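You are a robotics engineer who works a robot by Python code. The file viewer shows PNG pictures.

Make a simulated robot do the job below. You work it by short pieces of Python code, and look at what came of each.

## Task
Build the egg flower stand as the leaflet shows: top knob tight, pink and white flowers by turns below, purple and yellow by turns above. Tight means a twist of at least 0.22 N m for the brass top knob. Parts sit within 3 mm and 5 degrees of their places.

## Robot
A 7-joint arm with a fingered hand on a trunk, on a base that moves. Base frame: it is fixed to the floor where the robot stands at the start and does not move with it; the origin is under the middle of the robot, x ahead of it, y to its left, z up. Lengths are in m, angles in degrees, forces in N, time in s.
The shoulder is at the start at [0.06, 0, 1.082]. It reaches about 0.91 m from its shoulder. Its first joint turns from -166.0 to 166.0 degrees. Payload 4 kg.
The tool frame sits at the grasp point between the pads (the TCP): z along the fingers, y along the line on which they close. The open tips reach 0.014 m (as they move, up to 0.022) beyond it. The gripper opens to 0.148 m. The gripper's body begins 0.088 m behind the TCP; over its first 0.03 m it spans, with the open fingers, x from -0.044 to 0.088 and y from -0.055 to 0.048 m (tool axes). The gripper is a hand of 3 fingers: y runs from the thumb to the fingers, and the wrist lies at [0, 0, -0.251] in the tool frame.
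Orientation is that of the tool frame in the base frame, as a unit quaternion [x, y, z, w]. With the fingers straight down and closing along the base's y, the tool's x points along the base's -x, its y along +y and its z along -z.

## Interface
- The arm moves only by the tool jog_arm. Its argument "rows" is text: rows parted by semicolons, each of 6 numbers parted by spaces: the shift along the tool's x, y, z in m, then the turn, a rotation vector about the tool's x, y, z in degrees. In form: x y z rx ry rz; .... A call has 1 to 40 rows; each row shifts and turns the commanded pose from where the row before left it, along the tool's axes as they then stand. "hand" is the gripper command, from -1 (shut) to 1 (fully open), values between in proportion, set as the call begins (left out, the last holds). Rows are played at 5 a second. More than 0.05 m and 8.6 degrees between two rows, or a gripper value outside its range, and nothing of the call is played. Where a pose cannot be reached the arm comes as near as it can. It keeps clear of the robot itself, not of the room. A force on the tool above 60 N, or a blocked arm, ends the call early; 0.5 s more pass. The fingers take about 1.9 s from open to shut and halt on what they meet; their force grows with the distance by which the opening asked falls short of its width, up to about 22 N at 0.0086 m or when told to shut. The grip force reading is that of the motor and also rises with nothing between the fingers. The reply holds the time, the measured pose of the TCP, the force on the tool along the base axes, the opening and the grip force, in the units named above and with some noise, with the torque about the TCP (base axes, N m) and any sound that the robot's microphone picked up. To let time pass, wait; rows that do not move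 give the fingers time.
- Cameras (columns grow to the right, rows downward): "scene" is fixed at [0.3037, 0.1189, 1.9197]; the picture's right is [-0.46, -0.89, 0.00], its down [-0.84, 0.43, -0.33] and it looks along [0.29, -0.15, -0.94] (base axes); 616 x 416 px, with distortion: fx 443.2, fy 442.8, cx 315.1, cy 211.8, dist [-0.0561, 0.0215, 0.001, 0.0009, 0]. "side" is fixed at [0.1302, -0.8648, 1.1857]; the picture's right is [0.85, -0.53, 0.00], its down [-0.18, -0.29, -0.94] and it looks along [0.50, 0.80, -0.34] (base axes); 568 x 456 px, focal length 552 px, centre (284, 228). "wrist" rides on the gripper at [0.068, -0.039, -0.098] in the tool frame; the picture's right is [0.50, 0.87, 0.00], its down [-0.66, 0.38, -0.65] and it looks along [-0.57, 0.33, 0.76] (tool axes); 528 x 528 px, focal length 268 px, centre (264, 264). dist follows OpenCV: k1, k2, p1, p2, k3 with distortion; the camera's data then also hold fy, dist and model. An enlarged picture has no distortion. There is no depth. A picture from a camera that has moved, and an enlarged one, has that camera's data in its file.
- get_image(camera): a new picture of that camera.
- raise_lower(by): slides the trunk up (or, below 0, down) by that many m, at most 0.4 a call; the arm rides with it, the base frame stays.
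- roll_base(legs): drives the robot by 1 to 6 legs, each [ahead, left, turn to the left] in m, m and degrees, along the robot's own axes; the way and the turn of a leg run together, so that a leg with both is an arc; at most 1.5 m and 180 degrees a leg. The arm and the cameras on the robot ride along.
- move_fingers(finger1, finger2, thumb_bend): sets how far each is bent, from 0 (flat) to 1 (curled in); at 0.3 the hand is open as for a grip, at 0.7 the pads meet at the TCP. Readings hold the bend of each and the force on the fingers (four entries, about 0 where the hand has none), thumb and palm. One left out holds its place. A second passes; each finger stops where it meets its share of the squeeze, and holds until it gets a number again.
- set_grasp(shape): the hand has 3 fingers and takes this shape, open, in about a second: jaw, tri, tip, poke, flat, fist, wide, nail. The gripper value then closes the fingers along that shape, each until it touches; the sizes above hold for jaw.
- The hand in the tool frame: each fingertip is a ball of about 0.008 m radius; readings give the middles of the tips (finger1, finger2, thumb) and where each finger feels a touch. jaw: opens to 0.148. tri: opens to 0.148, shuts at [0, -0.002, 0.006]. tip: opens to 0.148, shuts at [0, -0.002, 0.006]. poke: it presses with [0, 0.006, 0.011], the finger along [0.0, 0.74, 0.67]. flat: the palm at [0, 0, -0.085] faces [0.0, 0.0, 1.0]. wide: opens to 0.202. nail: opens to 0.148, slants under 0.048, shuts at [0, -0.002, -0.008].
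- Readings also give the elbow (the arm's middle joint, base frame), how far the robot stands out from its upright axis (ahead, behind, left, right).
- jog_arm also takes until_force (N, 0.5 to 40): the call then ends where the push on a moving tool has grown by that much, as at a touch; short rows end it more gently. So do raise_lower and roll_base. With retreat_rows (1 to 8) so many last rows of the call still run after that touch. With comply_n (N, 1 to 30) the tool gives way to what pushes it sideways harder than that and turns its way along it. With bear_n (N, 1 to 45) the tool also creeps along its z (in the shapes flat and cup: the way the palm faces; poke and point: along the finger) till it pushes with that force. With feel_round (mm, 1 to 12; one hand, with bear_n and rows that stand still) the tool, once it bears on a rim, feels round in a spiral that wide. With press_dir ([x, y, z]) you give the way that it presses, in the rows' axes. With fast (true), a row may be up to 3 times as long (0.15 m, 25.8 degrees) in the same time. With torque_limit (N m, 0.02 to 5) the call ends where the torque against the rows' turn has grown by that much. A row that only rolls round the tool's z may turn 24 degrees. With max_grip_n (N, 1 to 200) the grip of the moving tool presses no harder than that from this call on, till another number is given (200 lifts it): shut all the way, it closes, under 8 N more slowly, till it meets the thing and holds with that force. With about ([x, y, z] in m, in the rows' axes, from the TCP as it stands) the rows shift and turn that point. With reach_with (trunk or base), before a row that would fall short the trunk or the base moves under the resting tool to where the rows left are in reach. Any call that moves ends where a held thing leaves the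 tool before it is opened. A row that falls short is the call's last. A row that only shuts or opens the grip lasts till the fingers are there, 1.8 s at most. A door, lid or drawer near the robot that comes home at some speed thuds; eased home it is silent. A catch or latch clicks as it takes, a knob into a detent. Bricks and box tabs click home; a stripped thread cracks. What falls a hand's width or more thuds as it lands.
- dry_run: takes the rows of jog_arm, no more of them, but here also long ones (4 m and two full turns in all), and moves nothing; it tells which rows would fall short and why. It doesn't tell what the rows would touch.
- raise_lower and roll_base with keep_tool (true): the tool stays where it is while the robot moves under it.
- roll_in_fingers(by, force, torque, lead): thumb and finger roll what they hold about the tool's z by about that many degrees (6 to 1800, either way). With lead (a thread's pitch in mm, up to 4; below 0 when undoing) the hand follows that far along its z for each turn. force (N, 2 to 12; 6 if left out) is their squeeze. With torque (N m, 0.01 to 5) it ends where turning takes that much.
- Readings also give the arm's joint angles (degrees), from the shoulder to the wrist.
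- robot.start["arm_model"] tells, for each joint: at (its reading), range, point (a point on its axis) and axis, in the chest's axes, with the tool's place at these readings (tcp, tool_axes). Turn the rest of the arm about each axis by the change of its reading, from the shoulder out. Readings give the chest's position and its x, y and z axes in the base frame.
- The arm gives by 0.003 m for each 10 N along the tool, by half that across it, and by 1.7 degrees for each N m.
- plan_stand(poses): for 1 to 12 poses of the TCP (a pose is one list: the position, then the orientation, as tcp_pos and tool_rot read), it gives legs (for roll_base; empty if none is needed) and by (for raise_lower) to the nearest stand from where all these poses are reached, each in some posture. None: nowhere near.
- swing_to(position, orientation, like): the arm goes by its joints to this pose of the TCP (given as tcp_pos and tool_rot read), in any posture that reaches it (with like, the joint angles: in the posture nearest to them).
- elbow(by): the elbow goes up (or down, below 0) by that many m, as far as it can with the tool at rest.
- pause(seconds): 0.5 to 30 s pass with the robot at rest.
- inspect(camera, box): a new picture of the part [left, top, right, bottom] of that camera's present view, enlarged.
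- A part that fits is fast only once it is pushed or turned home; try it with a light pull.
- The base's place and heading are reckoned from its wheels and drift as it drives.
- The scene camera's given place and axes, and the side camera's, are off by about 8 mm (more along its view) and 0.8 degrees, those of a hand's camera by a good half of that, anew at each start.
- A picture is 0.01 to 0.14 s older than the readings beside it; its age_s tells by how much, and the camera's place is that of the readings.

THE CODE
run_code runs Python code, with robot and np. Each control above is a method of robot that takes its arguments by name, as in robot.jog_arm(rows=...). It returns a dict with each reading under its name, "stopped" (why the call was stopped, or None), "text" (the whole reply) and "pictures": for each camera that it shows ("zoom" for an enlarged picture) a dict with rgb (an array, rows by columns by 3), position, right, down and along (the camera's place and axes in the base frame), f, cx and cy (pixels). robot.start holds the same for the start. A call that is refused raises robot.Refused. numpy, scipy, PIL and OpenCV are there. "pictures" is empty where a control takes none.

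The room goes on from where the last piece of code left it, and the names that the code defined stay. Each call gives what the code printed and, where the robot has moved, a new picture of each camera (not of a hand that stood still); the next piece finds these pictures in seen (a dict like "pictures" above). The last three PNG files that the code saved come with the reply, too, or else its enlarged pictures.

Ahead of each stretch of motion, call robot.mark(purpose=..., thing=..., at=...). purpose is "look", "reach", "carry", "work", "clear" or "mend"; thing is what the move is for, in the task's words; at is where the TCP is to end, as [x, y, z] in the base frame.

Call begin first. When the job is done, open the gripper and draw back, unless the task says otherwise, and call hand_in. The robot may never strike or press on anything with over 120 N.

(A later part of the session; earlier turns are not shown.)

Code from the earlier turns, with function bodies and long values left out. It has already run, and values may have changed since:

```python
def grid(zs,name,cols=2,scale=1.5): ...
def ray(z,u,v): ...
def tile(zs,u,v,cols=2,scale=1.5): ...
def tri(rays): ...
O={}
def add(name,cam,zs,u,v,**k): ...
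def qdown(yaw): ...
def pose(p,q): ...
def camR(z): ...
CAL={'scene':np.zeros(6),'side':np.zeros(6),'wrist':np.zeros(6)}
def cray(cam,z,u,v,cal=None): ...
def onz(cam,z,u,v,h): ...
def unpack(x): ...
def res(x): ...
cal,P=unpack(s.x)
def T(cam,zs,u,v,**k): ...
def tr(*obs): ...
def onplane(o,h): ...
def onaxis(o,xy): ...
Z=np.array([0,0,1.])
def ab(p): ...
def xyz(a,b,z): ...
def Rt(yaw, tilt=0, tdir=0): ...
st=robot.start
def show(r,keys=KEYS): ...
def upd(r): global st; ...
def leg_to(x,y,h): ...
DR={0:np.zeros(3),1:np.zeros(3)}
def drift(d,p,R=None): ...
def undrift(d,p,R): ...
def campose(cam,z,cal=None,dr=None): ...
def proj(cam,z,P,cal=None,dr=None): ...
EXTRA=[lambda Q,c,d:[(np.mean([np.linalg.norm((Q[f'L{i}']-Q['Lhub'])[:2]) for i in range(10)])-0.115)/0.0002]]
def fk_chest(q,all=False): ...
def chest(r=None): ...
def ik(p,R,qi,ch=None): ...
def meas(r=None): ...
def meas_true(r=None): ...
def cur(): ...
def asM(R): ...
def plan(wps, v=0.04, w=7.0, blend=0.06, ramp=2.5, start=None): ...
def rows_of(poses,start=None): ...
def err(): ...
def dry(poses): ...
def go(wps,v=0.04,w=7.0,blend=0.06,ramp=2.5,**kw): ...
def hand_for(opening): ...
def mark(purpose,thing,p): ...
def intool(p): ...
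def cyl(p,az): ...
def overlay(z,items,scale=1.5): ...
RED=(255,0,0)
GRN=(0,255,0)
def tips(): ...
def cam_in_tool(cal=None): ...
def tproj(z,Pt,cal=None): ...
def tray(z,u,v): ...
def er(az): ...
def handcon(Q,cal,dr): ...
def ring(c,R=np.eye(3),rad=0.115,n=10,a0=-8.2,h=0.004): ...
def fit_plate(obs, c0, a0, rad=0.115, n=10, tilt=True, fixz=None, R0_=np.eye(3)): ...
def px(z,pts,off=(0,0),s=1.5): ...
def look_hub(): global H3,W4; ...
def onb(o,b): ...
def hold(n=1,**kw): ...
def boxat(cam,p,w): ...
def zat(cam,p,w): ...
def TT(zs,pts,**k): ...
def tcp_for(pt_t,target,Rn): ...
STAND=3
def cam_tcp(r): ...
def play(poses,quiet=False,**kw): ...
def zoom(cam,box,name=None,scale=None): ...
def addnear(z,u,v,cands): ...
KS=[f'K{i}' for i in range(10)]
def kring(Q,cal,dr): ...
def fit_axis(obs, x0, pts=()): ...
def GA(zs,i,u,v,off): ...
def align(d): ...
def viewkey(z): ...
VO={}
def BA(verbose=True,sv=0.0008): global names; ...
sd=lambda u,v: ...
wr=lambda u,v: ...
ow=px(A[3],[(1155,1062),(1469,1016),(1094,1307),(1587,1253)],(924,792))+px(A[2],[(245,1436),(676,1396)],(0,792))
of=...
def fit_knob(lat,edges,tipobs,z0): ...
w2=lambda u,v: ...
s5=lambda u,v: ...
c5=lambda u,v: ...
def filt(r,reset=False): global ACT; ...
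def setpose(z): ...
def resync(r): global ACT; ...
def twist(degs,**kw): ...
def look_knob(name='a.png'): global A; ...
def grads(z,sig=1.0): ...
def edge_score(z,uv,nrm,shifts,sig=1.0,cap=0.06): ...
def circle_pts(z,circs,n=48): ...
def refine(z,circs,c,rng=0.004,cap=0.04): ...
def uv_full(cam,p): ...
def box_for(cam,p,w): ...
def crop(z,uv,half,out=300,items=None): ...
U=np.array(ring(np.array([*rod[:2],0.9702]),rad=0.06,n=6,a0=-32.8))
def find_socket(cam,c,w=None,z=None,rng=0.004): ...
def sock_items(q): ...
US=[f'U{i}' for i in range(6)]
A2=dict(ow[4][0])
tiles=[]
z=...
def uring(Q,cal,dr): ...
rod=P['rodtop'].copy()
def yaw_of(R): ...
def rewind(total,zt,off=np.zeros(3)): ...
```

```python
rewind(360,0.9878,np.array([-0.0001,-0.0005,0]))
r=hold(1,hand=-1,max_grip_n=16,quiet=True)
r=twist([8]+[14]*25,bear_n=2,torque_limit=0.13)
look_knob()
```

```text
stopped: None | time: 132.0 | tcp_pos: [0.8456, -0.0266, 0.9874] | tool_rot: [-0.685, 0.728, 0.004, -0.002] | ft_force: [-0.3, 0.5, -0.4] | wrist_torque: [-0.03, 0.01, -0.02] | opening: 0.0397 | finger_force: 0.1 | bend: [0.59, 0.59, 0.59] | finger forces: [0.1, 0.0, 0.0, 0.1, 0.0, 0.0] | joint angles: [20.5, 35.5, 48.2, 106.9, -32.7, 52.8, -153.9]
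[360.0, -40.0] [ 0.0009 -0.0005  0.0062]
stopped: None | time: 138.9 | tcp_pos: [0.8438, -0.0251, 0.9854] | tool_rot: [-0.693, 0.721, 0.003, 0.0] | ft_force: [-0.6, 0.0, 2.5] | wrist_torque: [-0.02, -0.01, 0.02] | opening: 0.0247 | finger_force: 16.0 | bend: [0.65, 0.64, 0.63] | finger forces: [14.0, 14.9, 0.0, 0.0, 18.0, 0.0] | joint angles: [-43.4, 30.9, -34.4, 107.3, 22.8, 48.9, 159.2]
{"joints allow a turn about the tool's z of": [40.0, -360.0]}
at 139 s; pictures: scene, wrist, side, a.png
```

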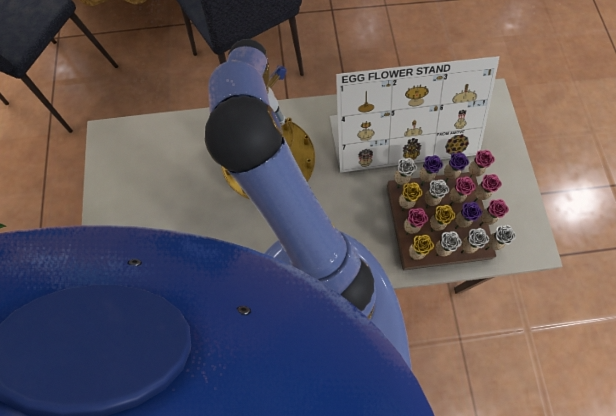

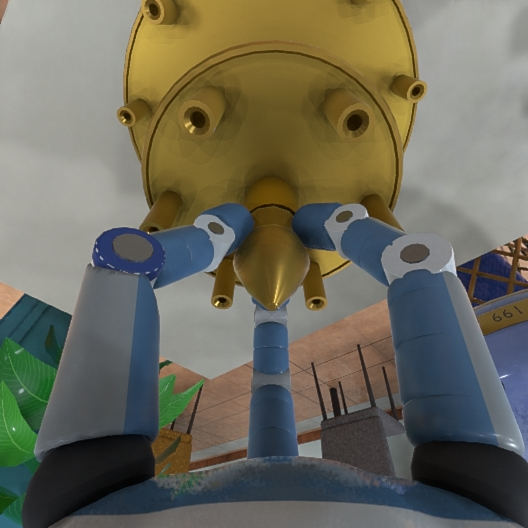

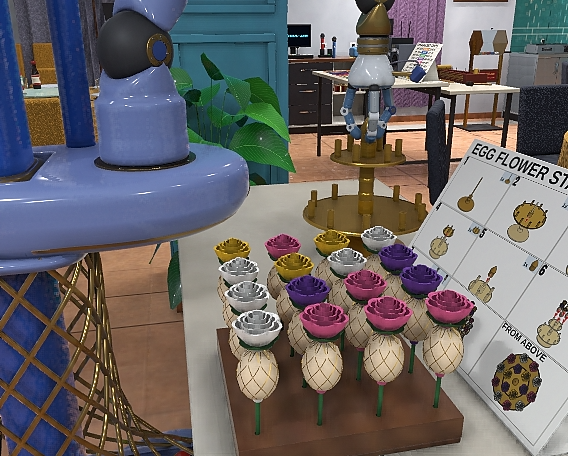

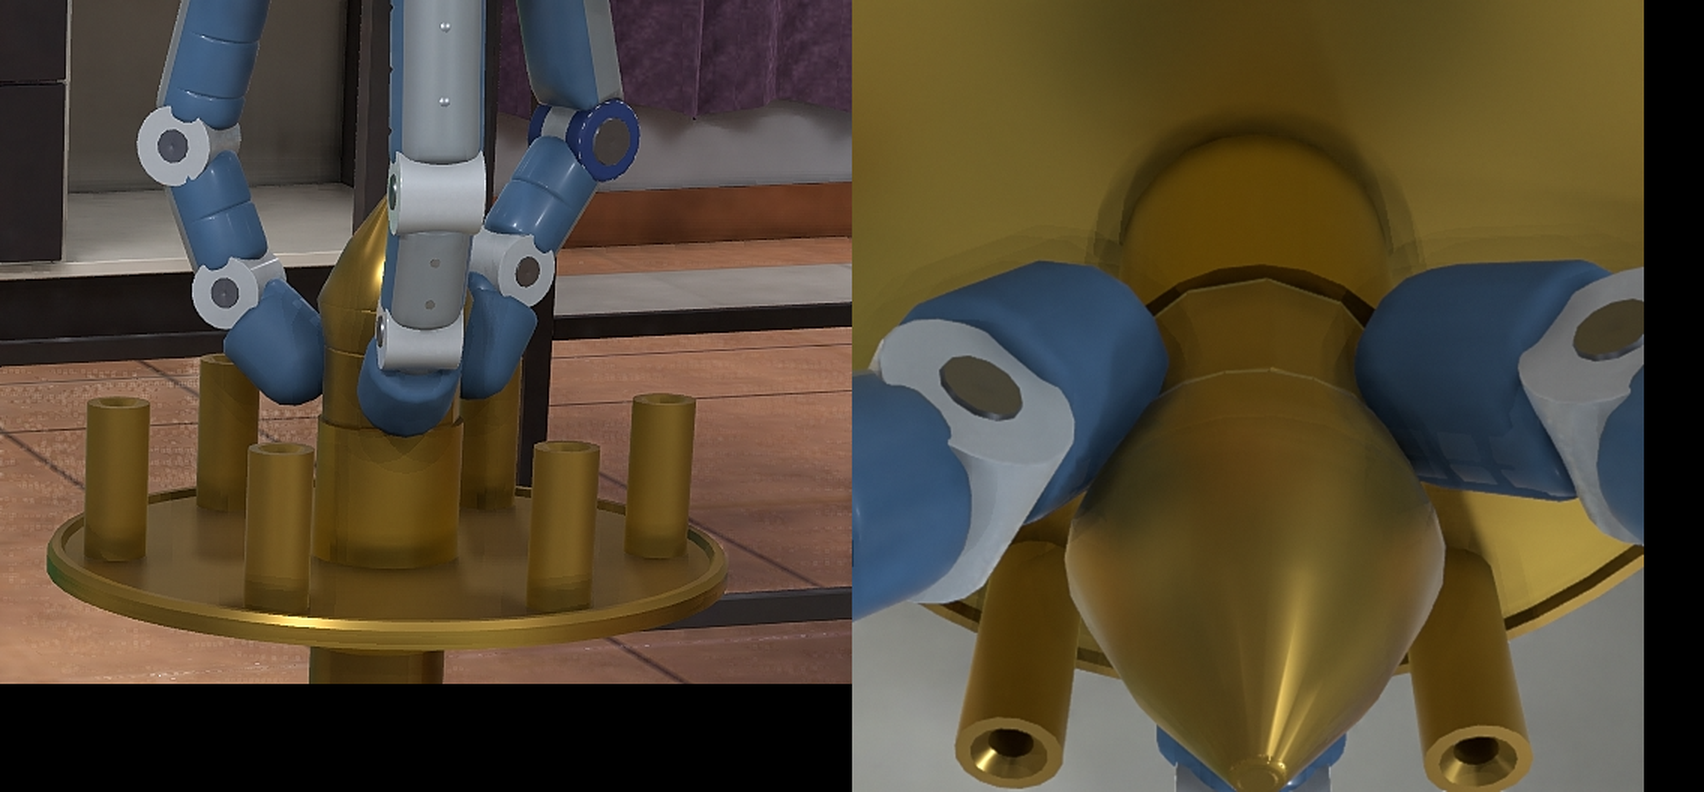

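```python
rewind(300,0.9872,np.array([-0.0001,-0.0005,0]))
look_knob('b.png')
r=hold(1,hand=-1,max_grip_n=18,quiet=True)
r=twist([5]+[8]*35,bear_n=2,torque_limit=0.14)
look_knob()
```

```text
stopped: None | time: 143.2 | tcp_pos: [0.8455, -0.0248, 0.9879] | tool_rot: [-0.244, 0.97, -0.001, -0.002] | ft_force: [0.1, 0.0, 0.2] | wrist_torque: [-0.01, 0.01, -0.01] | opening: 0.0399 | finger_force: 0.0 | bend: [0.59, 0.59, 0.59] | finger forces: [0.0, 0.0, 0.1, 0.1, 0.1, 0.0] | joint angles: [9.9, 30.5, 33.7, 107.0, -22.1, 49.3, -103.9]
[340.0, -100.0] [0.0007 0.0007 0.0069]
stopped: stopped in row 24: the torque grew by the amount asked; the commanded pose is now the measured one | time: 150.3 | tcp_pos: [0.8461, -0.0243, 0.9849] | tool_rot: [0.965, 0.262, 0.001, 0.003] | ft_force: [0.7, 0.4, 1.2] | wrist_torque: [-0.11, 0.02, 0.19] | opening: 0.0236 | finger_force: 17.6 | bend: [0.65, 0.64, 0.64] | finger forces: [18.4, 20.1, 0.0, 0.0, 15.3, 0.1] | joint angles: [-22.5, 26.8, -7.1, 107.4, 4.1, 45.8, 52.4]
{"joints allow a turn about the tool's z of": [170.0, -280.0], 'stopped in row 24': 'the torque grew by the amount asked; the commanded pose is now the measured one'}
at 150 s; pictures: scene, wrist, side, b.png, a.png
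```

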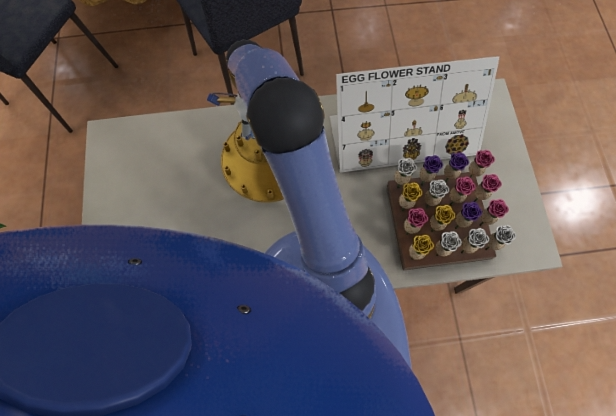

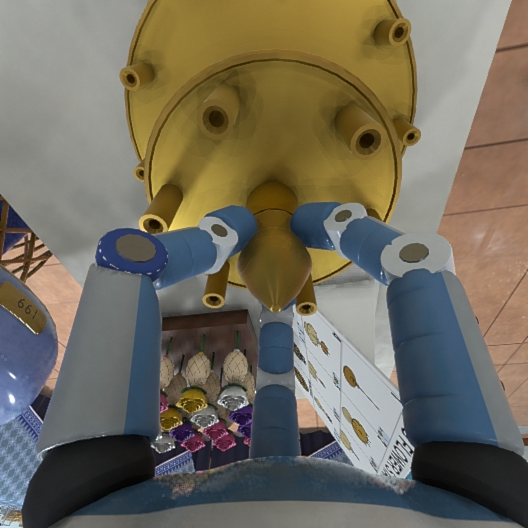

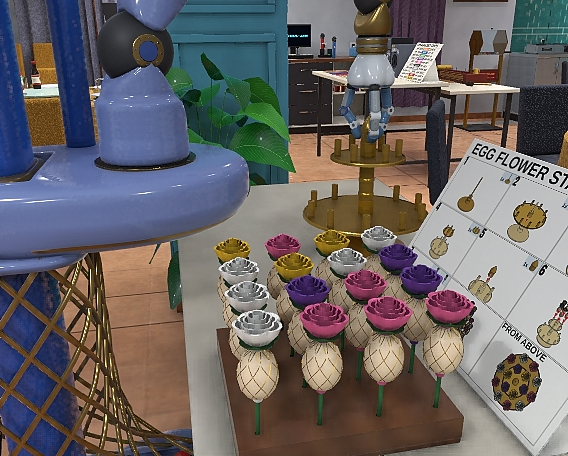

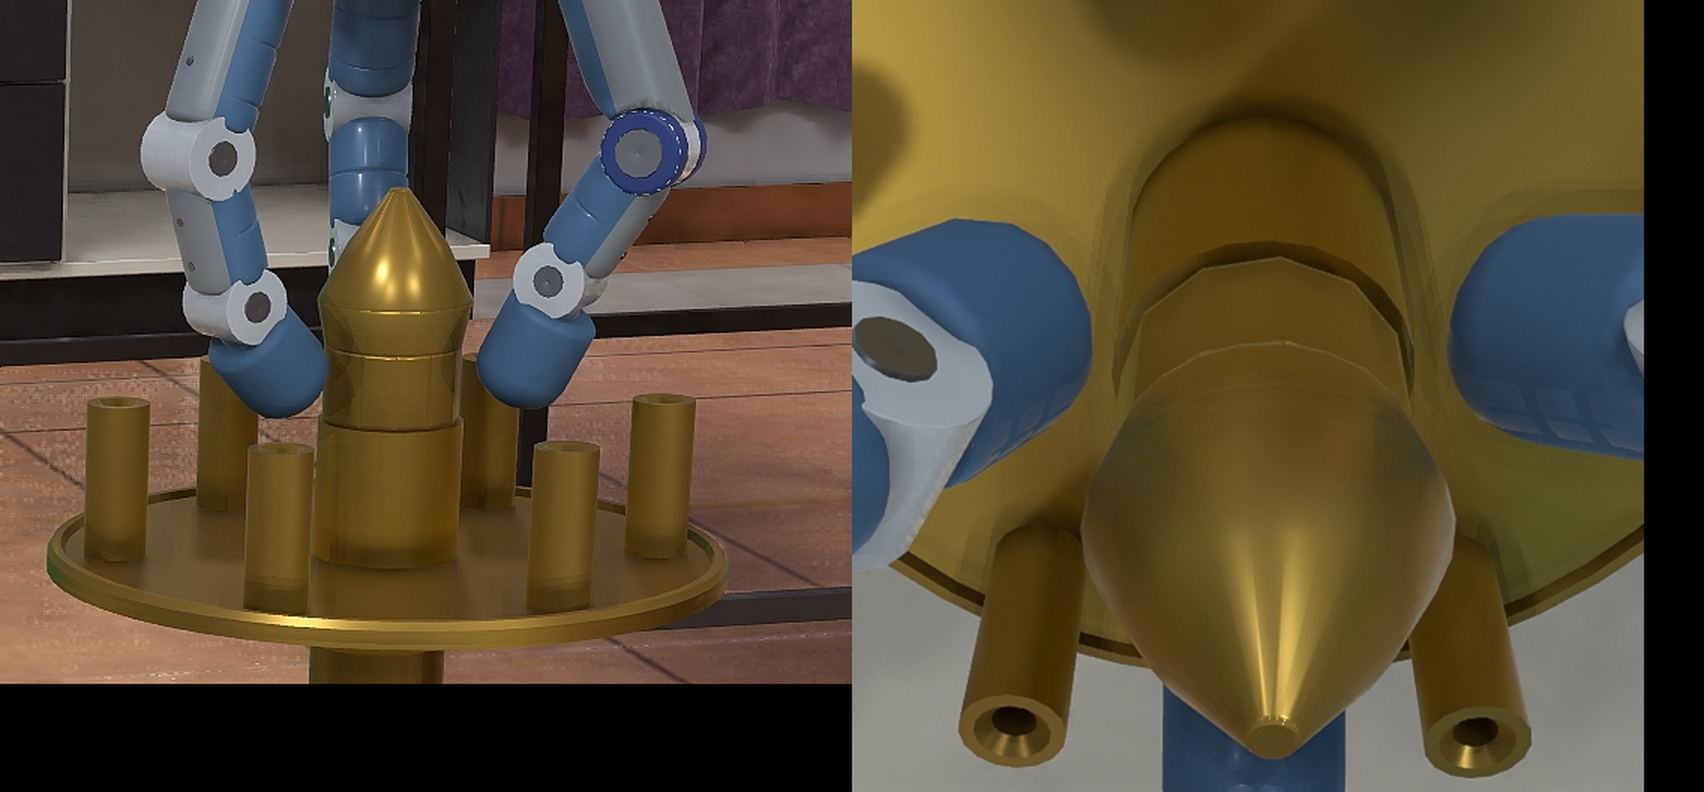

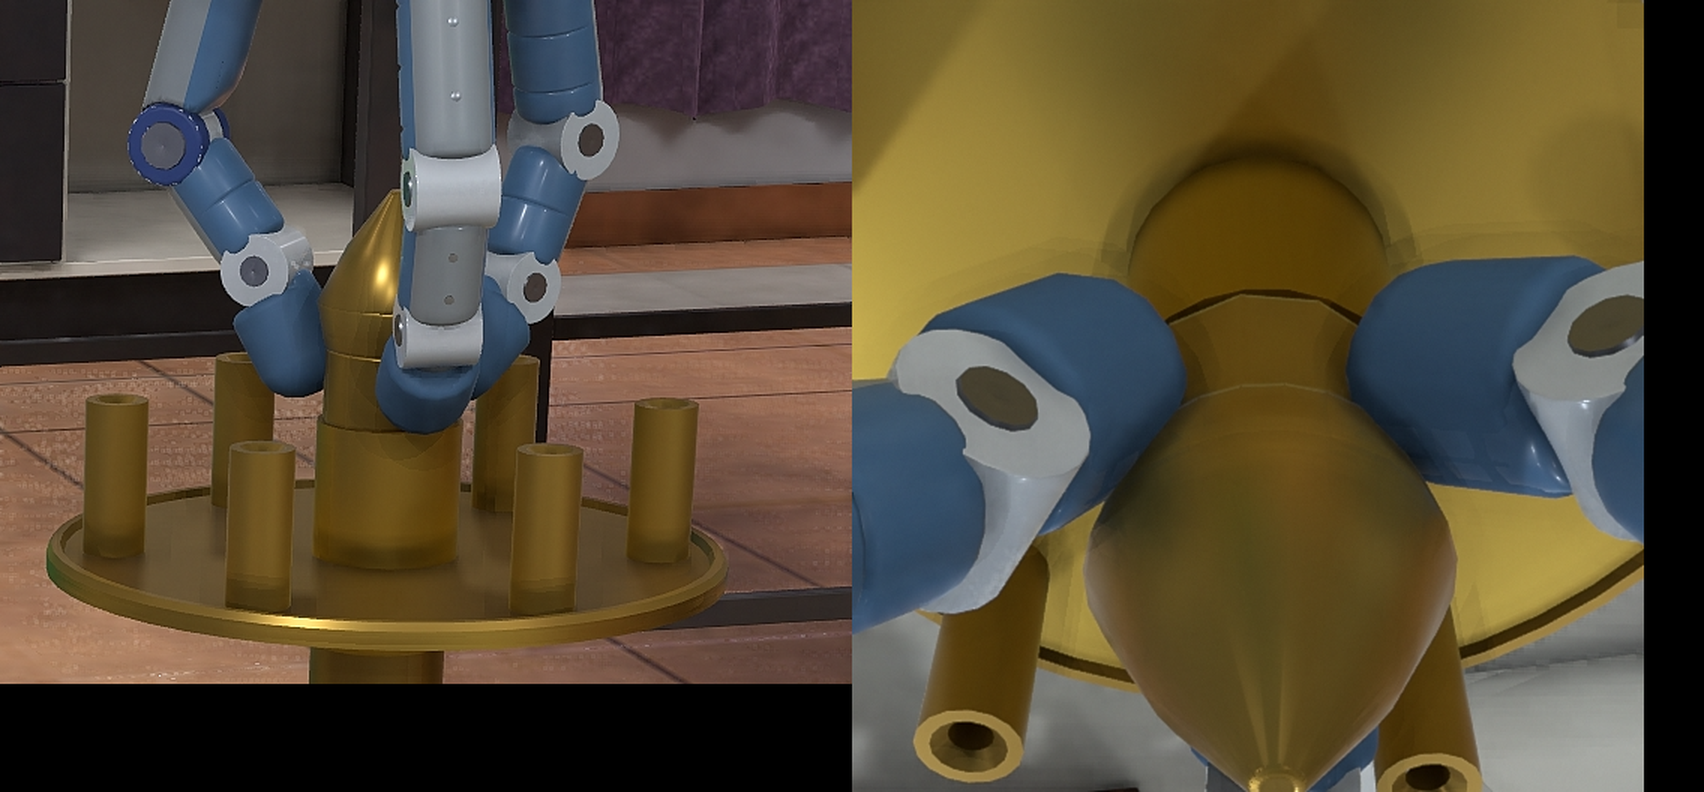

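```python
r=twist([2]*15,torque_limit=0.13,max_grip_n=22)
print(r['text'])
look_knob()
```

```text
stopped: stopped in row 13: the torque grew by the amount asked; the commanded pose is now the measured one | time: 154.6 | tcp_pos: [0.8474, -0.0246, 0.9858] | tool_rot: [0.998, 0.063, 0.0, 0.004] | ft_force: [1.1, 0.9, 0.4] | wrist_torque: [-0.09, 0.02, 0.32] | opening: 0.0244 | finger_force: 22.5 | bend: [0.65, 0.63, 0.64] | finger forces: [19.8, 24.3, 0.0, 0.0, 19.1, 0.0] | joint angles: [-26.8, 27.5, -12.4, 106.9, 7.2, 46.3, 73.0]
{"joints allow a turn about the tool's z of": [140.0, -300.0], 'stopped in row 13': 'the torque grew by the amount asked; the commanded pose is now the measured one'}
time: 154.6
tcp_pos: [0.8474, -0.0246, 0.9858]
tool_rot: [0.998, 0.063, 0.0, 0.004]
ft_force: [1.1, 0.9, 0.4]
wrist_torque: [-0.09, 0.02, 0.32]
opening: 0.0244
finger_force: 22.5
shape: tip
bend: [0.65, 0.63, 0.64]
finger forces: [19.8, 24.3, 0.0, 0.0, 19.1, 0.0]
fingertips: [[0.0143, 0.0092, 0.005], [-0.018, 0.0109, 0.0048], [0.0, -0.0181, 0.005]]
touch: [[0.0098, 0.008, 0.0046], [-0.0141, 0.0091, 0.0053], [-0.001, -0.0125, 0.0038]]
joint angles: [-26.8, 27.5, -12.4, 106.9, 7.2, 46.3, 73.0]
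elbow: [0.5897, 0.0196, 1.4341]
joints allow a turn about the tool's z of: [140.0, -300.0]
trunk travel left (down, up): [-0.586, 0.004]
robot x, y, heading: [0.3476, 0.0266, -20.3]
stands out: [0.551, 0.33, 0.314, 0.306]
chest position: [0.3484, 0.0274, 1.1508]
chest axes: [[0.9365, -0.3506, -0.0001], [0.3506, 0.9365, -0.0002], [0.0002, 0.0002, 1.0]]
stopped in row 13: the torque grew by the amount asked; the commanded pose is now the measured one
at 155 s; pictures: scene, wrist, side, a.png
```

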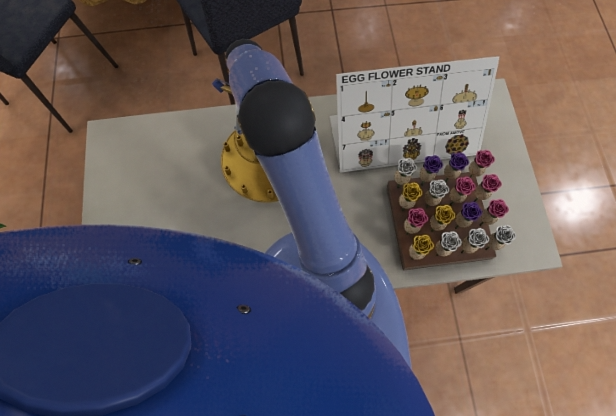

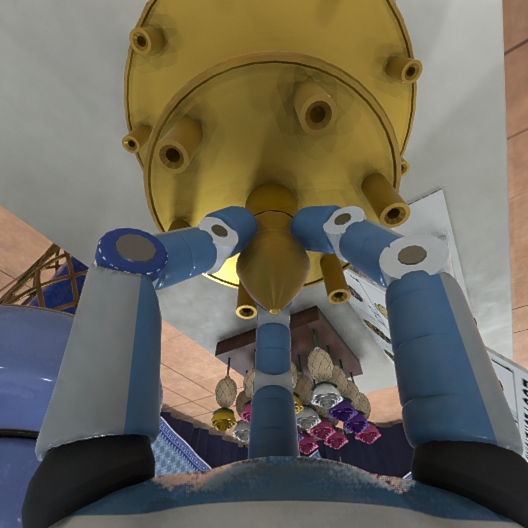

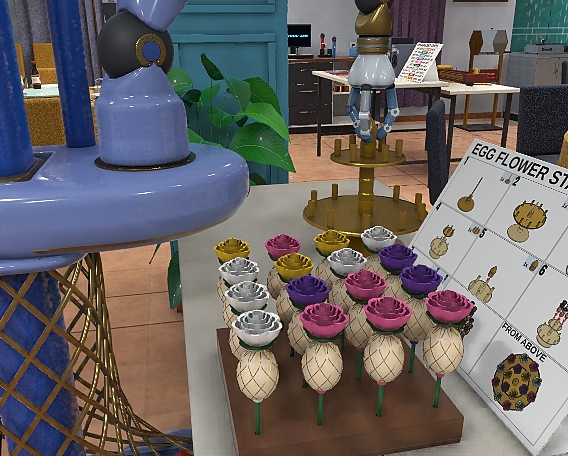

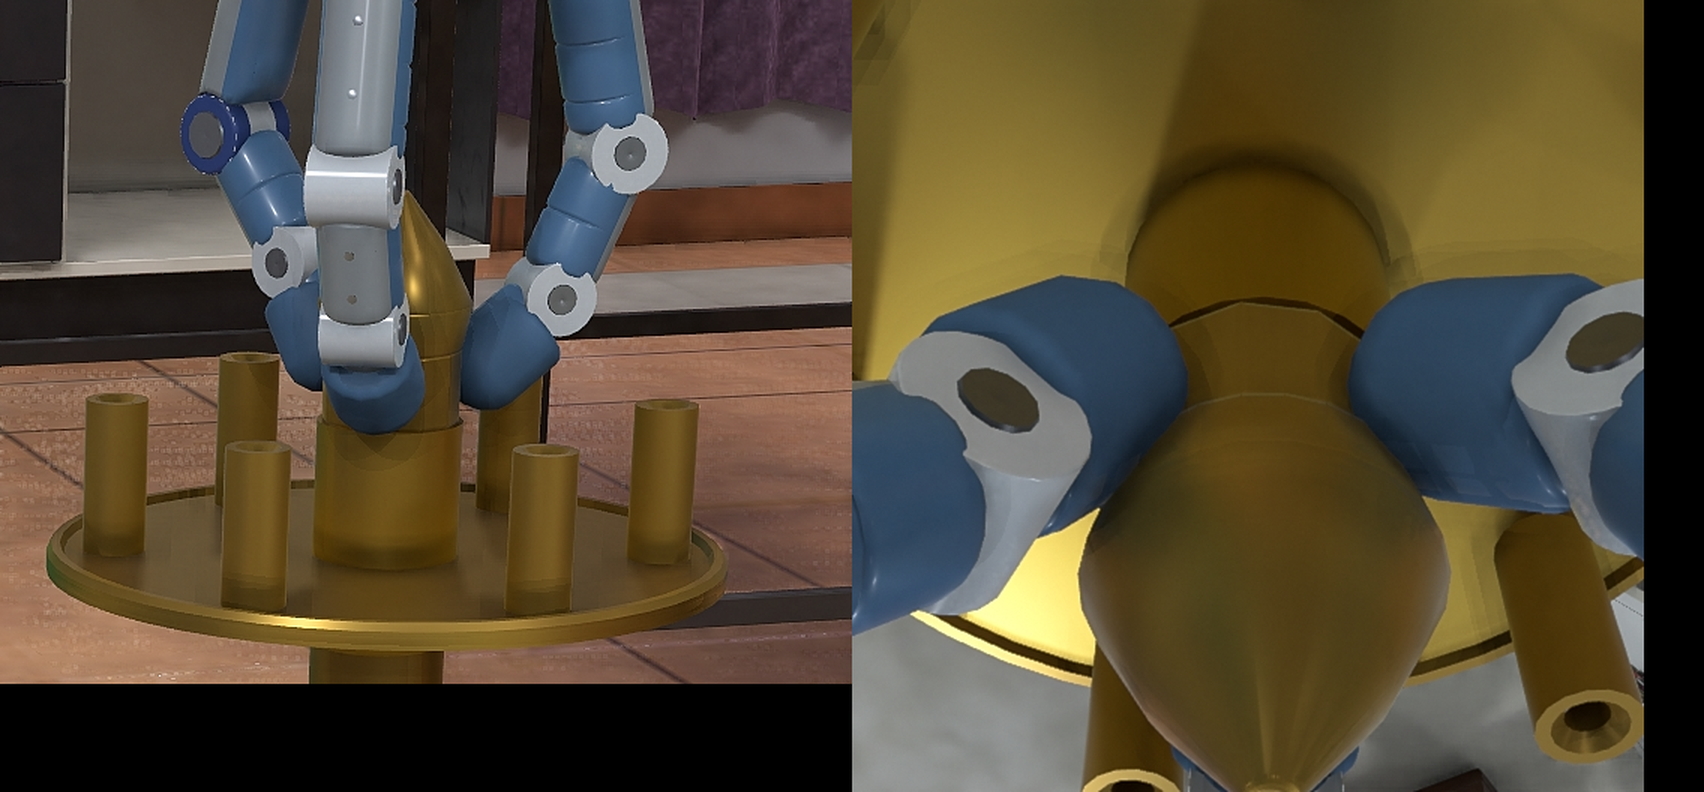

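```python
def ring_now(keys,cams,verbose=True):
    tiles=[];out={}
    for k in keys:
        for cam in cams:
            c=P[k]; u,v,W_,H=uv_full(cam,c)
            if not(10<u<W_-10 and 10<v<H-10): continue
            z,uv,sc=find_socket(cam,c,rng=0.007); q=onz(cam,z,*uv,c[2]); d=q-rod
            if sc>0.6: out[k,cam]=q
            if verbose: print(k,cam,np.round((q-c)*1000,1),round(sc,2),'angle',round(np.degrees(np.arctan2(d[1],d[0])),1))
    return out
o_=ring_now(US,['wrist']); o_=ring_now(KS,['wrist','scene'])
SF=[zoom('scene',b) for b in ([385,140,487,209],[440,135,542,204],[385,195,487,264],[440,190,542,259])]
grid(SF,'a.png')
```

```text
U0 wrist [-3.7 -5.2  0. ] 0.57 angle -38.9
U1 wrist [ 1.3 -5.4  0. ] 0.47 angle 21.7
U2 wrist [ 4.2 -1.2  0. ] 0.55 angle 83.3
U3 wrist [-8.8 -0.9  0. ] 0.26 angle 152.3
U4 wrist [-3.6  3.7  0. ] 0.99 angle -157.0
U5 wrist [-6.5 -0.8  0. ] 0.82 angle -98.5
K0 wrist [-0.4 -1.3  0. ] 0.92 angle -22.3
K0 scene [ 1.8 -1.4  0. ] 0.08 angle -21.9
K1 scene [ 2.5  3.7 -0. ] 0.47 angle 15.9
K2 scene [ 0.6 -0.3  0. ] 0.96 angle 50.3
K3 wrist [-0.5 -0.6  0. ] 0.93 angle 86.9
K3 scene [ 0.5 -0.1  0. ] 0.84 angle 86.4
K4 wrist [-0.6 -0.6  0. ] 0.95 angle 123.2
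K4 scene [0.3 0.1 0. ] 0.84 angle 122.7
K5 wrist [-2.9 -9.5  0. ] 0.33 angle 163.8
K5 scene [ 0.2 -0.2  0. ] 0.93 angle 158.9
K6 wrist [ 2.4 -6.3  0. ] 0.36 angle -161.9
K6 scene [-1.1  6.   0. ] 0.1 angle -168.2
K7 wrist [11.7  0.6  0. ] 0.12 angle -124.7
K7 scene [-3.3  6.1  0. ] 0.07 angle -132.6
K8 wrist [2.3 9.  0. ] 0.3 angle -92.5
K8 scene [-10.3  -3.2  -0. ] 0.64 angle -98.3
K9 wrist [-0.7 -1.3  0. ] 0.61 angle -58.2
K9 scene [9.5 2.4 0. ] 0.08 angle -53.1
at 155 s; pictures: a.png
```

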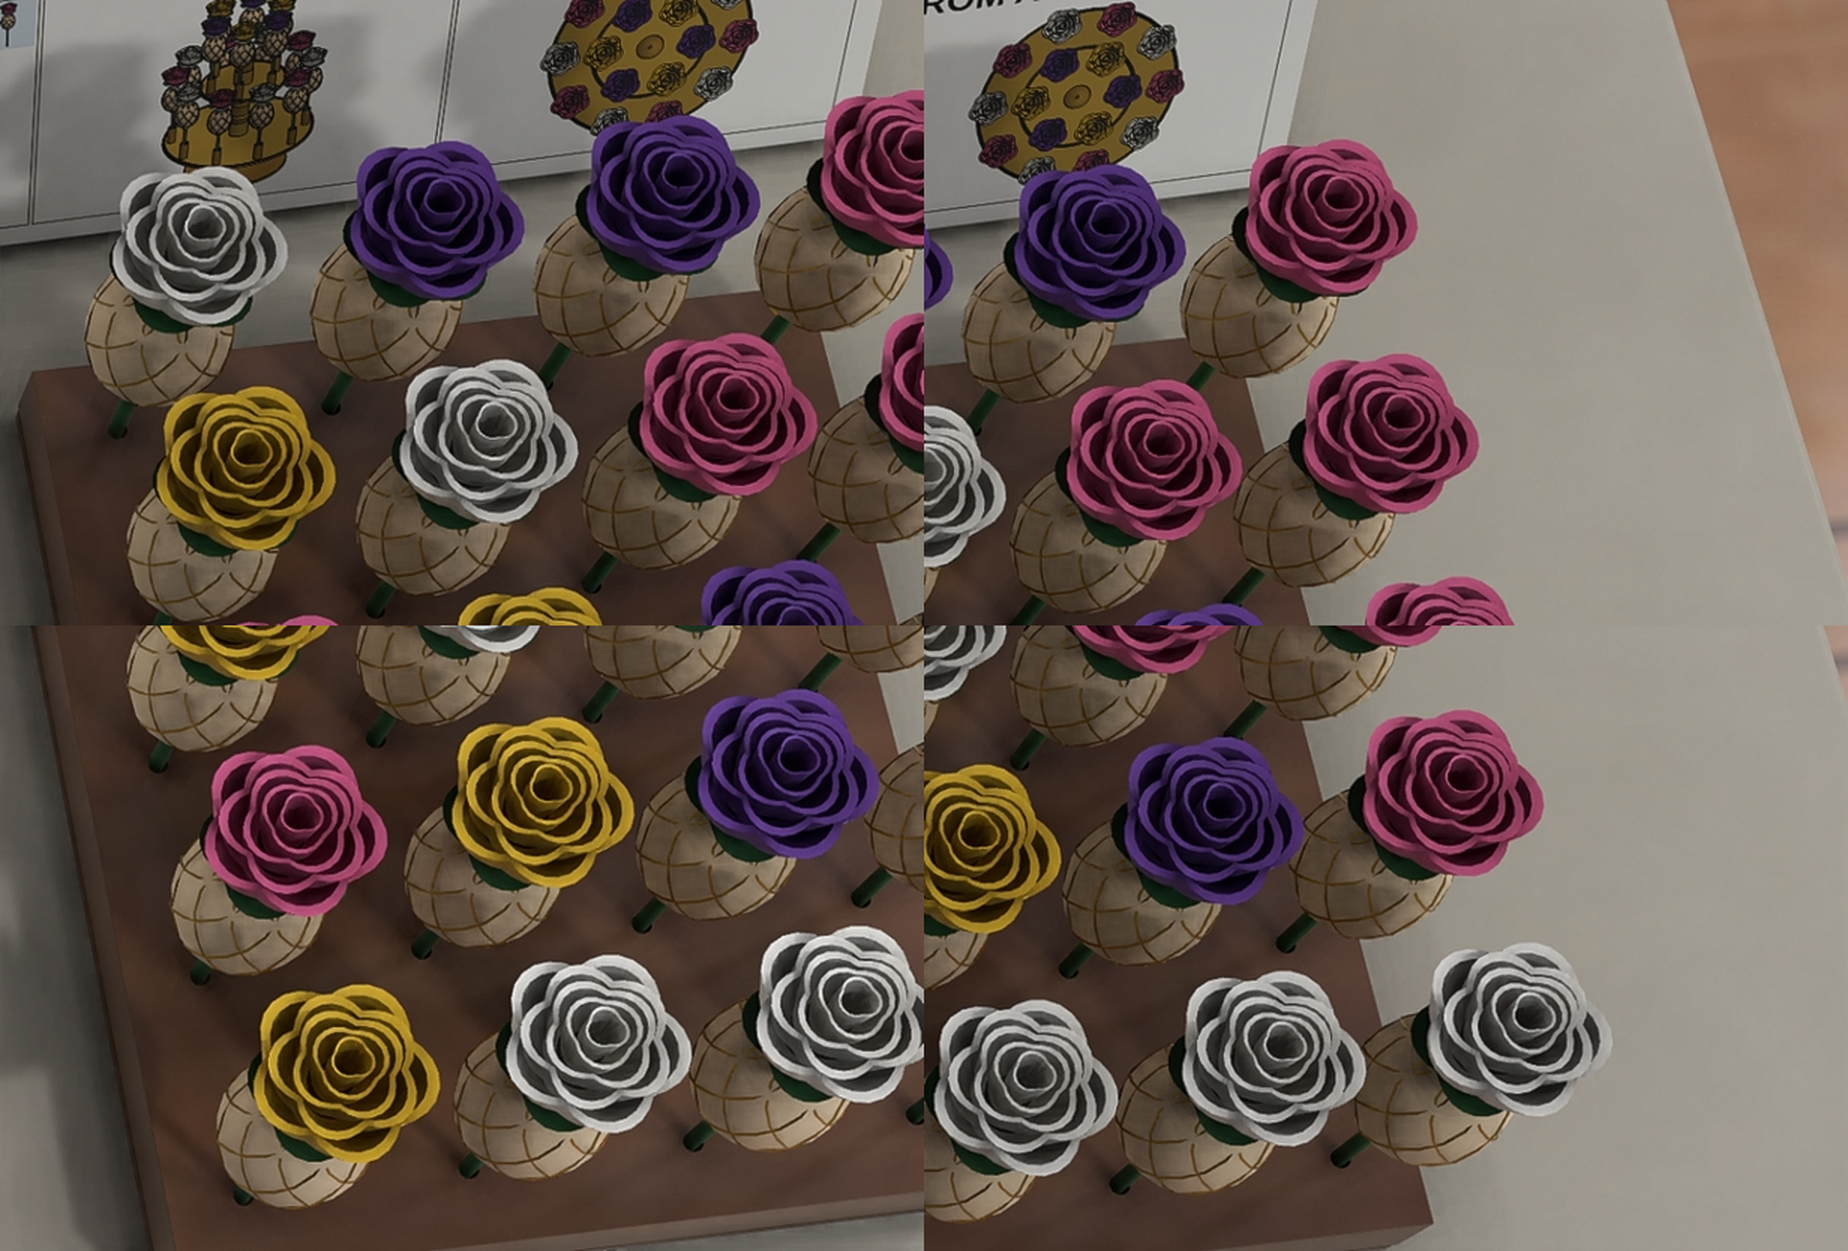

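```python
FP={'F30':(203,224),'F31':(443,198),'F32':(681,172),'F20':(250,450),'F21':(494,421),'F22':(737,394),'F33':(1341,197),'F23':(1402,416),'F10':(301,813),'F11':(547,783),'F12':(795,757),'F00':(350,1056),'F01':(606,1025),'F02':(857,996),'F13':(1465,773),'F03':(1530,1012)}
zt=np.mean([P[k][2] for k in ['F00','F03','F13','F20']]); print('top z',zt)
FT={k:onplane(T('scene',SF,*v),zt) for k,v in FP.items()}
for k in sorted(FT): print(k,FT[k],ab(FT[k]), ((FT[k]-P[k])*1000).round(1) if k in P else '')
for k in ['H00','H01','H02','H03','H13']: print(k,P[k],(ab(FT['F'+k[1:]])-ab(P[k]))*1000)
LEAN=np.mean([FT['F'+k[1:]]-P[k] for k in ['H00','H01','H02','H03','H13']],0); LEAN/=np.linalg.norm(LEAN); print(LEAN)
def Rlean(yaw,d): return align(d).T@Rt(yaw).as_matrix()
p,R=cur(); mark('clear','brass top knob',[p[0],p[1],1.07])
r=hold(1,hand=hand_for(0.058),quiet=True)
RF=Rlean(-95.3,LEAN); pre=FT['F00']+0.035*LEAN
mark('reach','yellow flower',FT['F00']-0.011*LEAN)
ps=plan([(np.array([p[0],p[1],1.09]),R),(pre+np.array([0.05,0.0,0.09]),RF),(pre,RF)],blend=[0.04,0.07]); dry(ps)
r=play(ps)
Wf=[zoom('wrist',[120,80,420,380])]; Sf=[zoom('side',[160,150,310,270])]
its=[('circ',FT['F00'],0.005,GRN),('circ',FT['F00']-0.013*LEAN,0.025,GRN)]+[('ball',t,0.008,RED) for t in tips()]
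grid([overlay(z,its) for z in Wf+Sf],'a.png',scale=1)
```

```text
top z 0.9195401366339117
F00 [ 0.4311 -0.2457  0.9195] [ 0.4896 -0.0808] [ 0.6  0.4 -0.2]
F01 [ 0.4076 -0.3103  0.9195] [ 0.4899 -0.1496] [ 0.5 -0.9  0.1]
F02 [ 0.384  -0.3739  0.9195] [ 0.4899 -0.2174] 
F03 [ 0.3601 -0.4379  0.9195] [ 0.4897 -0.2858] [ 0.1 -0.6  0.2]
F10 [ 0.4945 -0.2696  0.9195] [ 0.5573 -0.0813] [ 0.1 -0.1 -0.1]
F11 [ 0.4716 -0.3331  0.9195] [ 0.5579 -0.1488] [ 1.1 -0.   0.1]
F12 [ 0.4474 -0.3969  0.9195] [ 0.5573 -0.217 ] 
F13 [ 0.4243 -0.4618  0.9195] [ 0.5582 -0.2859] [ 0.4 -1.6  0.2]
F20 [ 0.5584 -0.2927  0.9195] [ 0.6253 -0.0808] [ 0.2 -0.2 -0.1]
F21 [ 0.5353 -0.3571  0.9195] [ 0.6259 -0.1492] 
F22 [ 0.5116 -0.4213  0.9195] [ 0.626  -0.2176] 
F23 [ 0.4872 -0.4852  0.9195] [ 0.6252 -0.286 ] [-0.2 -0.6  0.3]
F30 [ 0.6226 -0.3164  0.9195] [ 0.6938 -0.0808] [ 1.1  0.4 -0.2]
F31 [ 0.599  -0.3807  0.9195] [ 0.6938 -0.1493] 
F32 [ 0.5754 -0.4449  0.9195] [ 0.694  -0.2176] 
F33 [ 0.5513 -0.5086  0.9195] [ 0.6935 -0.2858] [ 0.5 -0.2 -0.1]
H00 [ 0.4269 -0.246   0.7774] [3.8813 1.7263]
H01 [ 0.4031 -0.31    0.7775] [4.3029 1.2107]
H02 [ 0.38   -0.3739  0.7775] [3.7847 1.4509]
H03 [ 0.3554 -0.4382  0.7773] [4.3902 1.8908]
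H13 [ 0.4187 -0.4618  0.7774] [5.2107 1.933 ]
[0.0325 0.0003 0.9995]
20 rows: every row is in reach
fingertips at the last pose, as now bent (base frame): [[0.45, -0.212, 0.948], [0.444, -0.276, 0.948], [0.392, -0.239, 0.95]]
stopped: None | time: 160.7 | tcp_pos: [0.4274, -0.244, 0.9551] | tool_rot: [0.742, 0.67, -0.01, -0.013] | ft_force: [0.2, 0.1, 1.1] | wrist_torque: [-0.03, 0.01, 0.0] | opening: 0.0595 | finger_force: 0.1 | bend: [0.54, 0.54, 0.54] | finger forces: [0.0, 0.0, 0.1, 0.0, 0.0, 0.0] | joint angles: [11.8, 11.1, -52.9, 146.8, 15.2, 27.7, -92.6]
   track err mm/deg [-3.34  0.29  0.18] [ 0.35  0.05 -0.29] {"joints allow a turn about the tool's z of": [0.0, 0.0]}
at 161 s; pictures: scene, wrist, side, a.png
```

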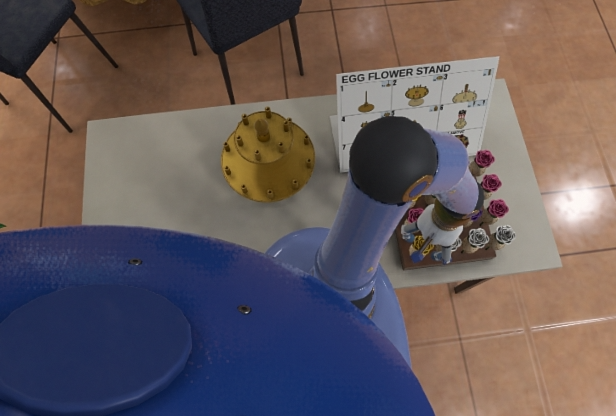

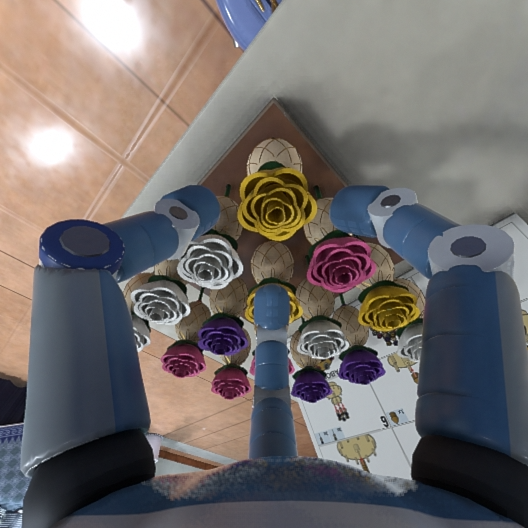

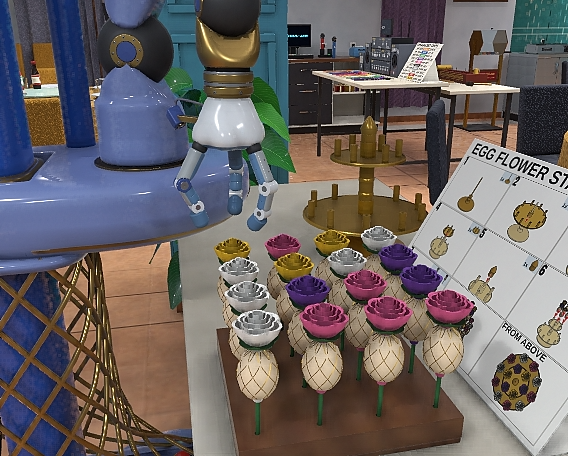

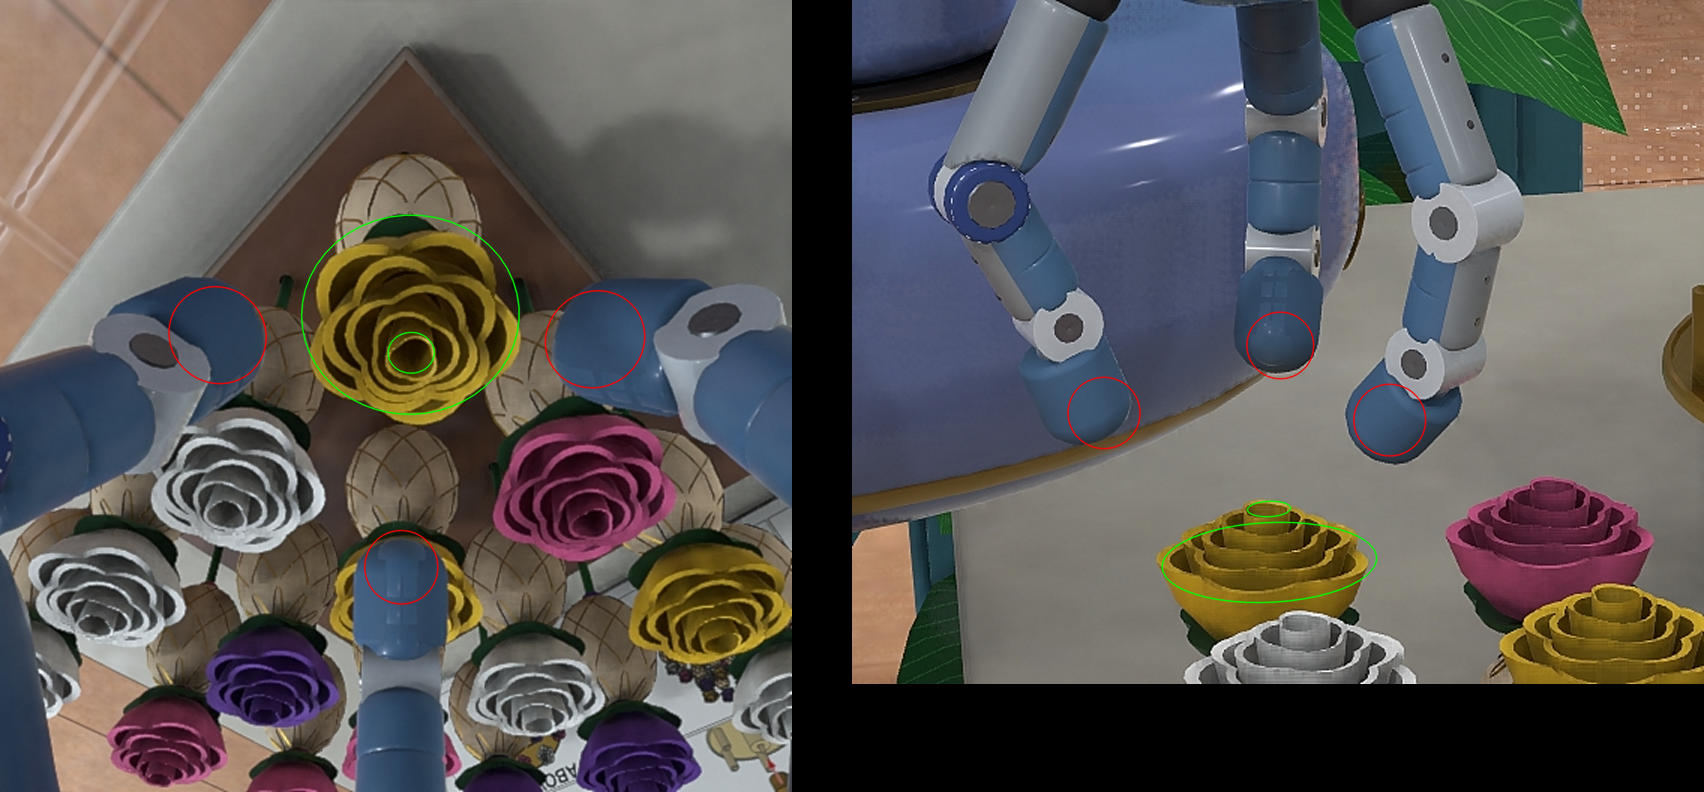

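```python
gF=FT['F00']-0.0115*LEAN
print(dry(plan([(gF,RF)],v=0.01)))
RF2=Rlean(-95.3,LEAN+np.array([0.0,-0.06,0])); 
print(dry(plan([(gF,RF2)],v=0.01)))
p,R=cur(); print(p-gF, st['chest position'], st['elbow'])
for zz in (0.955,0.908): print(ik(*undrift(DR[STAND],np.array([*gF[:2],zz]),RF),np.array(st['joint angles'])))
```

```text
8 rows: would fall short: row 2, 6 (row 2: joint 4 at its end (1 is at the shoulder); short by 0.006 m and 0.0 degrees; the last pose is in reach with the trunk moved by -0.1 m; with reach_with the robot looks for a place from which the rows are in reach)
fingertips at the last pose, as now bent (base frame): [[0.452, -0.213, 0.902], [0.445, -0.276, 0.902], [0.393, -0.239, 0.904]]
None
8 rows: every row is in reach
fingertips at the last pose, as now bent (base frame): [[0.452, -0.212, 0.903], [0.445, -0.276, 0.9], [0.393, -0.238, 0.904]]
None
[-0.001   0.0002  0.0466] [0.3483, 0.0273, 1.1508] [0.4627, -0.0648, 1.4779]
(array([ 12.431 ,  11.3653, -52.0189, 146.8568,  15.6902,  27.1429, -92.9307]), np.float64(4.694371808275233e-05))
(array([ 86.598 ,  19.4797,  26.2214, 147.    , -33.2449,  19.0568, -44.7562]), np.float64(3.74920041404976))
at 161 s; pictures: scene, wrist, side
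```

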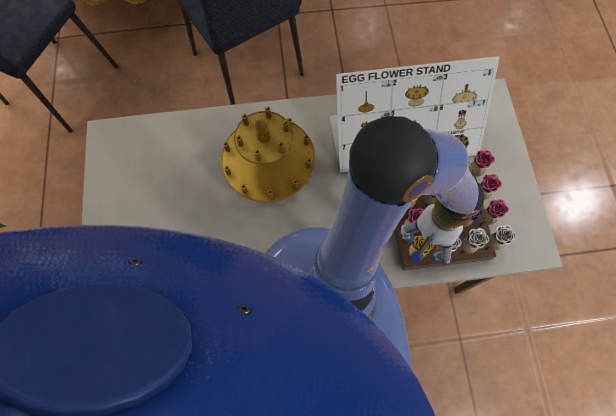

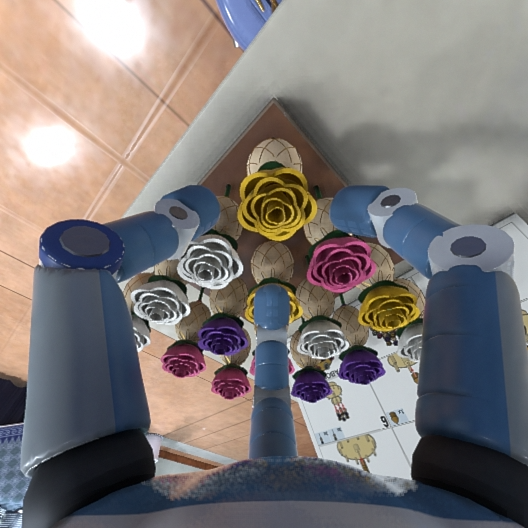

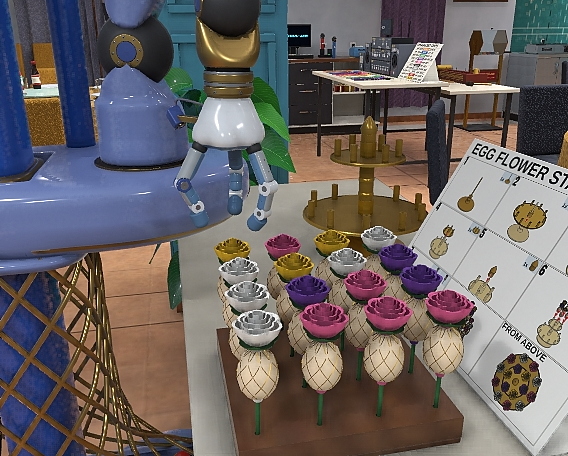

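```python
import inspect as _insp
zs_=zoom('scene',[0,0,616,416]); zd_=zoom('side',[0,0,568,456]); zw_=zoom('wrist',[0,0,528,528])
print(zs_.keys(), zs_['rgb'].shape, zd_['rgb'].shape, zw_['rgb'].shape)
print(cur(), gF, FT['F00'])
print(CAL.keys() if hasattr(CAL,'keys') else CAL)
```

```text
dict_keys(['position', 'right', 'down', 'along', 'f', 'cx', 'cy', 'age_s', 'rgb', 'stand', 'cam', 'tool']) (417, 616, 3) (456, 568, 3) (528, 528, 3)
(array([ 0.4298, -0.2455,  0.9547]), array([[ 0.0936,  0.9951, -0.0327],
       [ 0.9956, -0.0936,  0.0013],
       [-0.0018, -0.0327, -0.9995]])) [ 0.4308 -0.2457  0.908 ] [ 0.4311 -0.2457  0.9195]
dict_keys(['scene', 'side', 'wrist'])
at 161 s; pictures: 343_zoom.png, 344_zoom.png, 345_zoom.png
```

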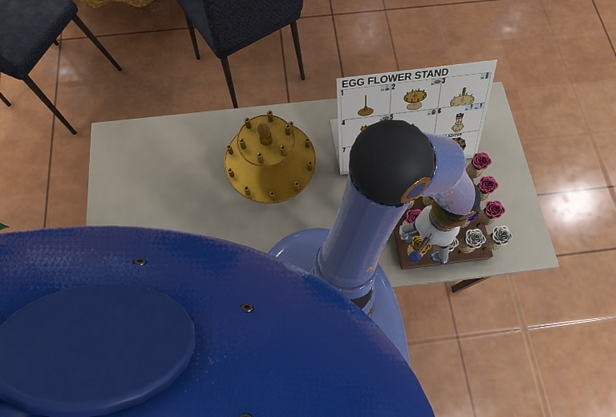

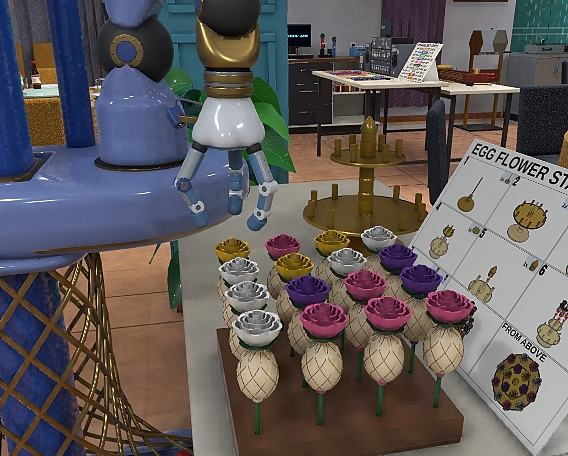

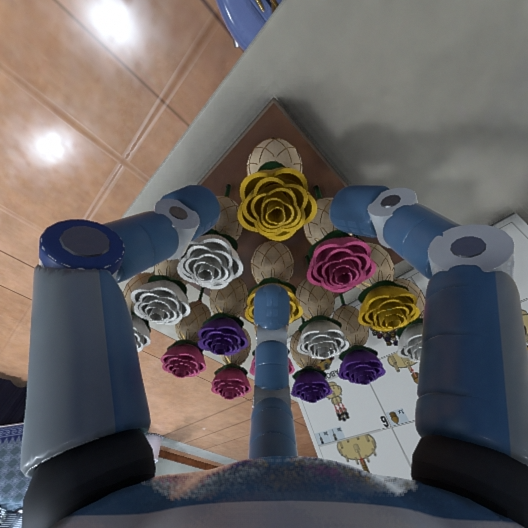

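```python
cU0=np.mean([P[f'U{i}'] for i in range(6)],0); print(cU0)
UN={i:np.array([cU0[0],cU0[1],0.9733])+0.06*er(-37.9+60*i) for i in range(6)}
tl=[]
for i in range(6):
    obs=[]
    for cam in ['scene','side']:
        z,uv,sc=find_socket(cam,UN[i],rng=0.003)
        q=onz(cam,z,*uv,UN[i][2]) if cam=='scene' else None
        obs.append((cam,z,*uv))
        tl.append(crop(z,uv,40,out=200,items=sock_items(UN[i])))
        if q is not None: print(i,cam,round(sc,2),np.round((q-UN[i])*1000,1),end=' ')
    p,e=tr(*obs); print('side',round(sc,2),'tri',np.round((p-UN[i])*1000,1),np.round(np.array(e)*1000,1))
grid(tl,'u.png',cols=4,scale=1.2)
```

```text
[ 0.8454 -0.0257  0.973 ]
0 scene 0.97 [0.2 0.5 0. ] side 0.69 tri [ 0.2  0.5 -0.1] [0.1 0.1]
1 scene 0.97 [-0.6  0.7  0. ] side 0.73 tri [ 0.   0.5 -0.4] [0.3 0.3]
2 scene 0.86 [-0.5  0.3  0. ] side 0.85 tri [-0.4  0.3 -0. ] [0.1 0.1]
3 scene 0.84 [-0.7 -0.3  0. ] side 0.73 tri [-0.5 -0.4 -0.2] [0. 0.]
4 scene 0.85 [-0.  -0.5  0. ] side 0.71 tri [-0.  -0.5 -0.2] [0.1 0.1]
5 scene 0.88 [ 0.7 -0.6  0. ] side 0.76 tri [ 0.6 -0.5 -0. ] [0.2 0.2]
at 161 s; pictures: u.png
```

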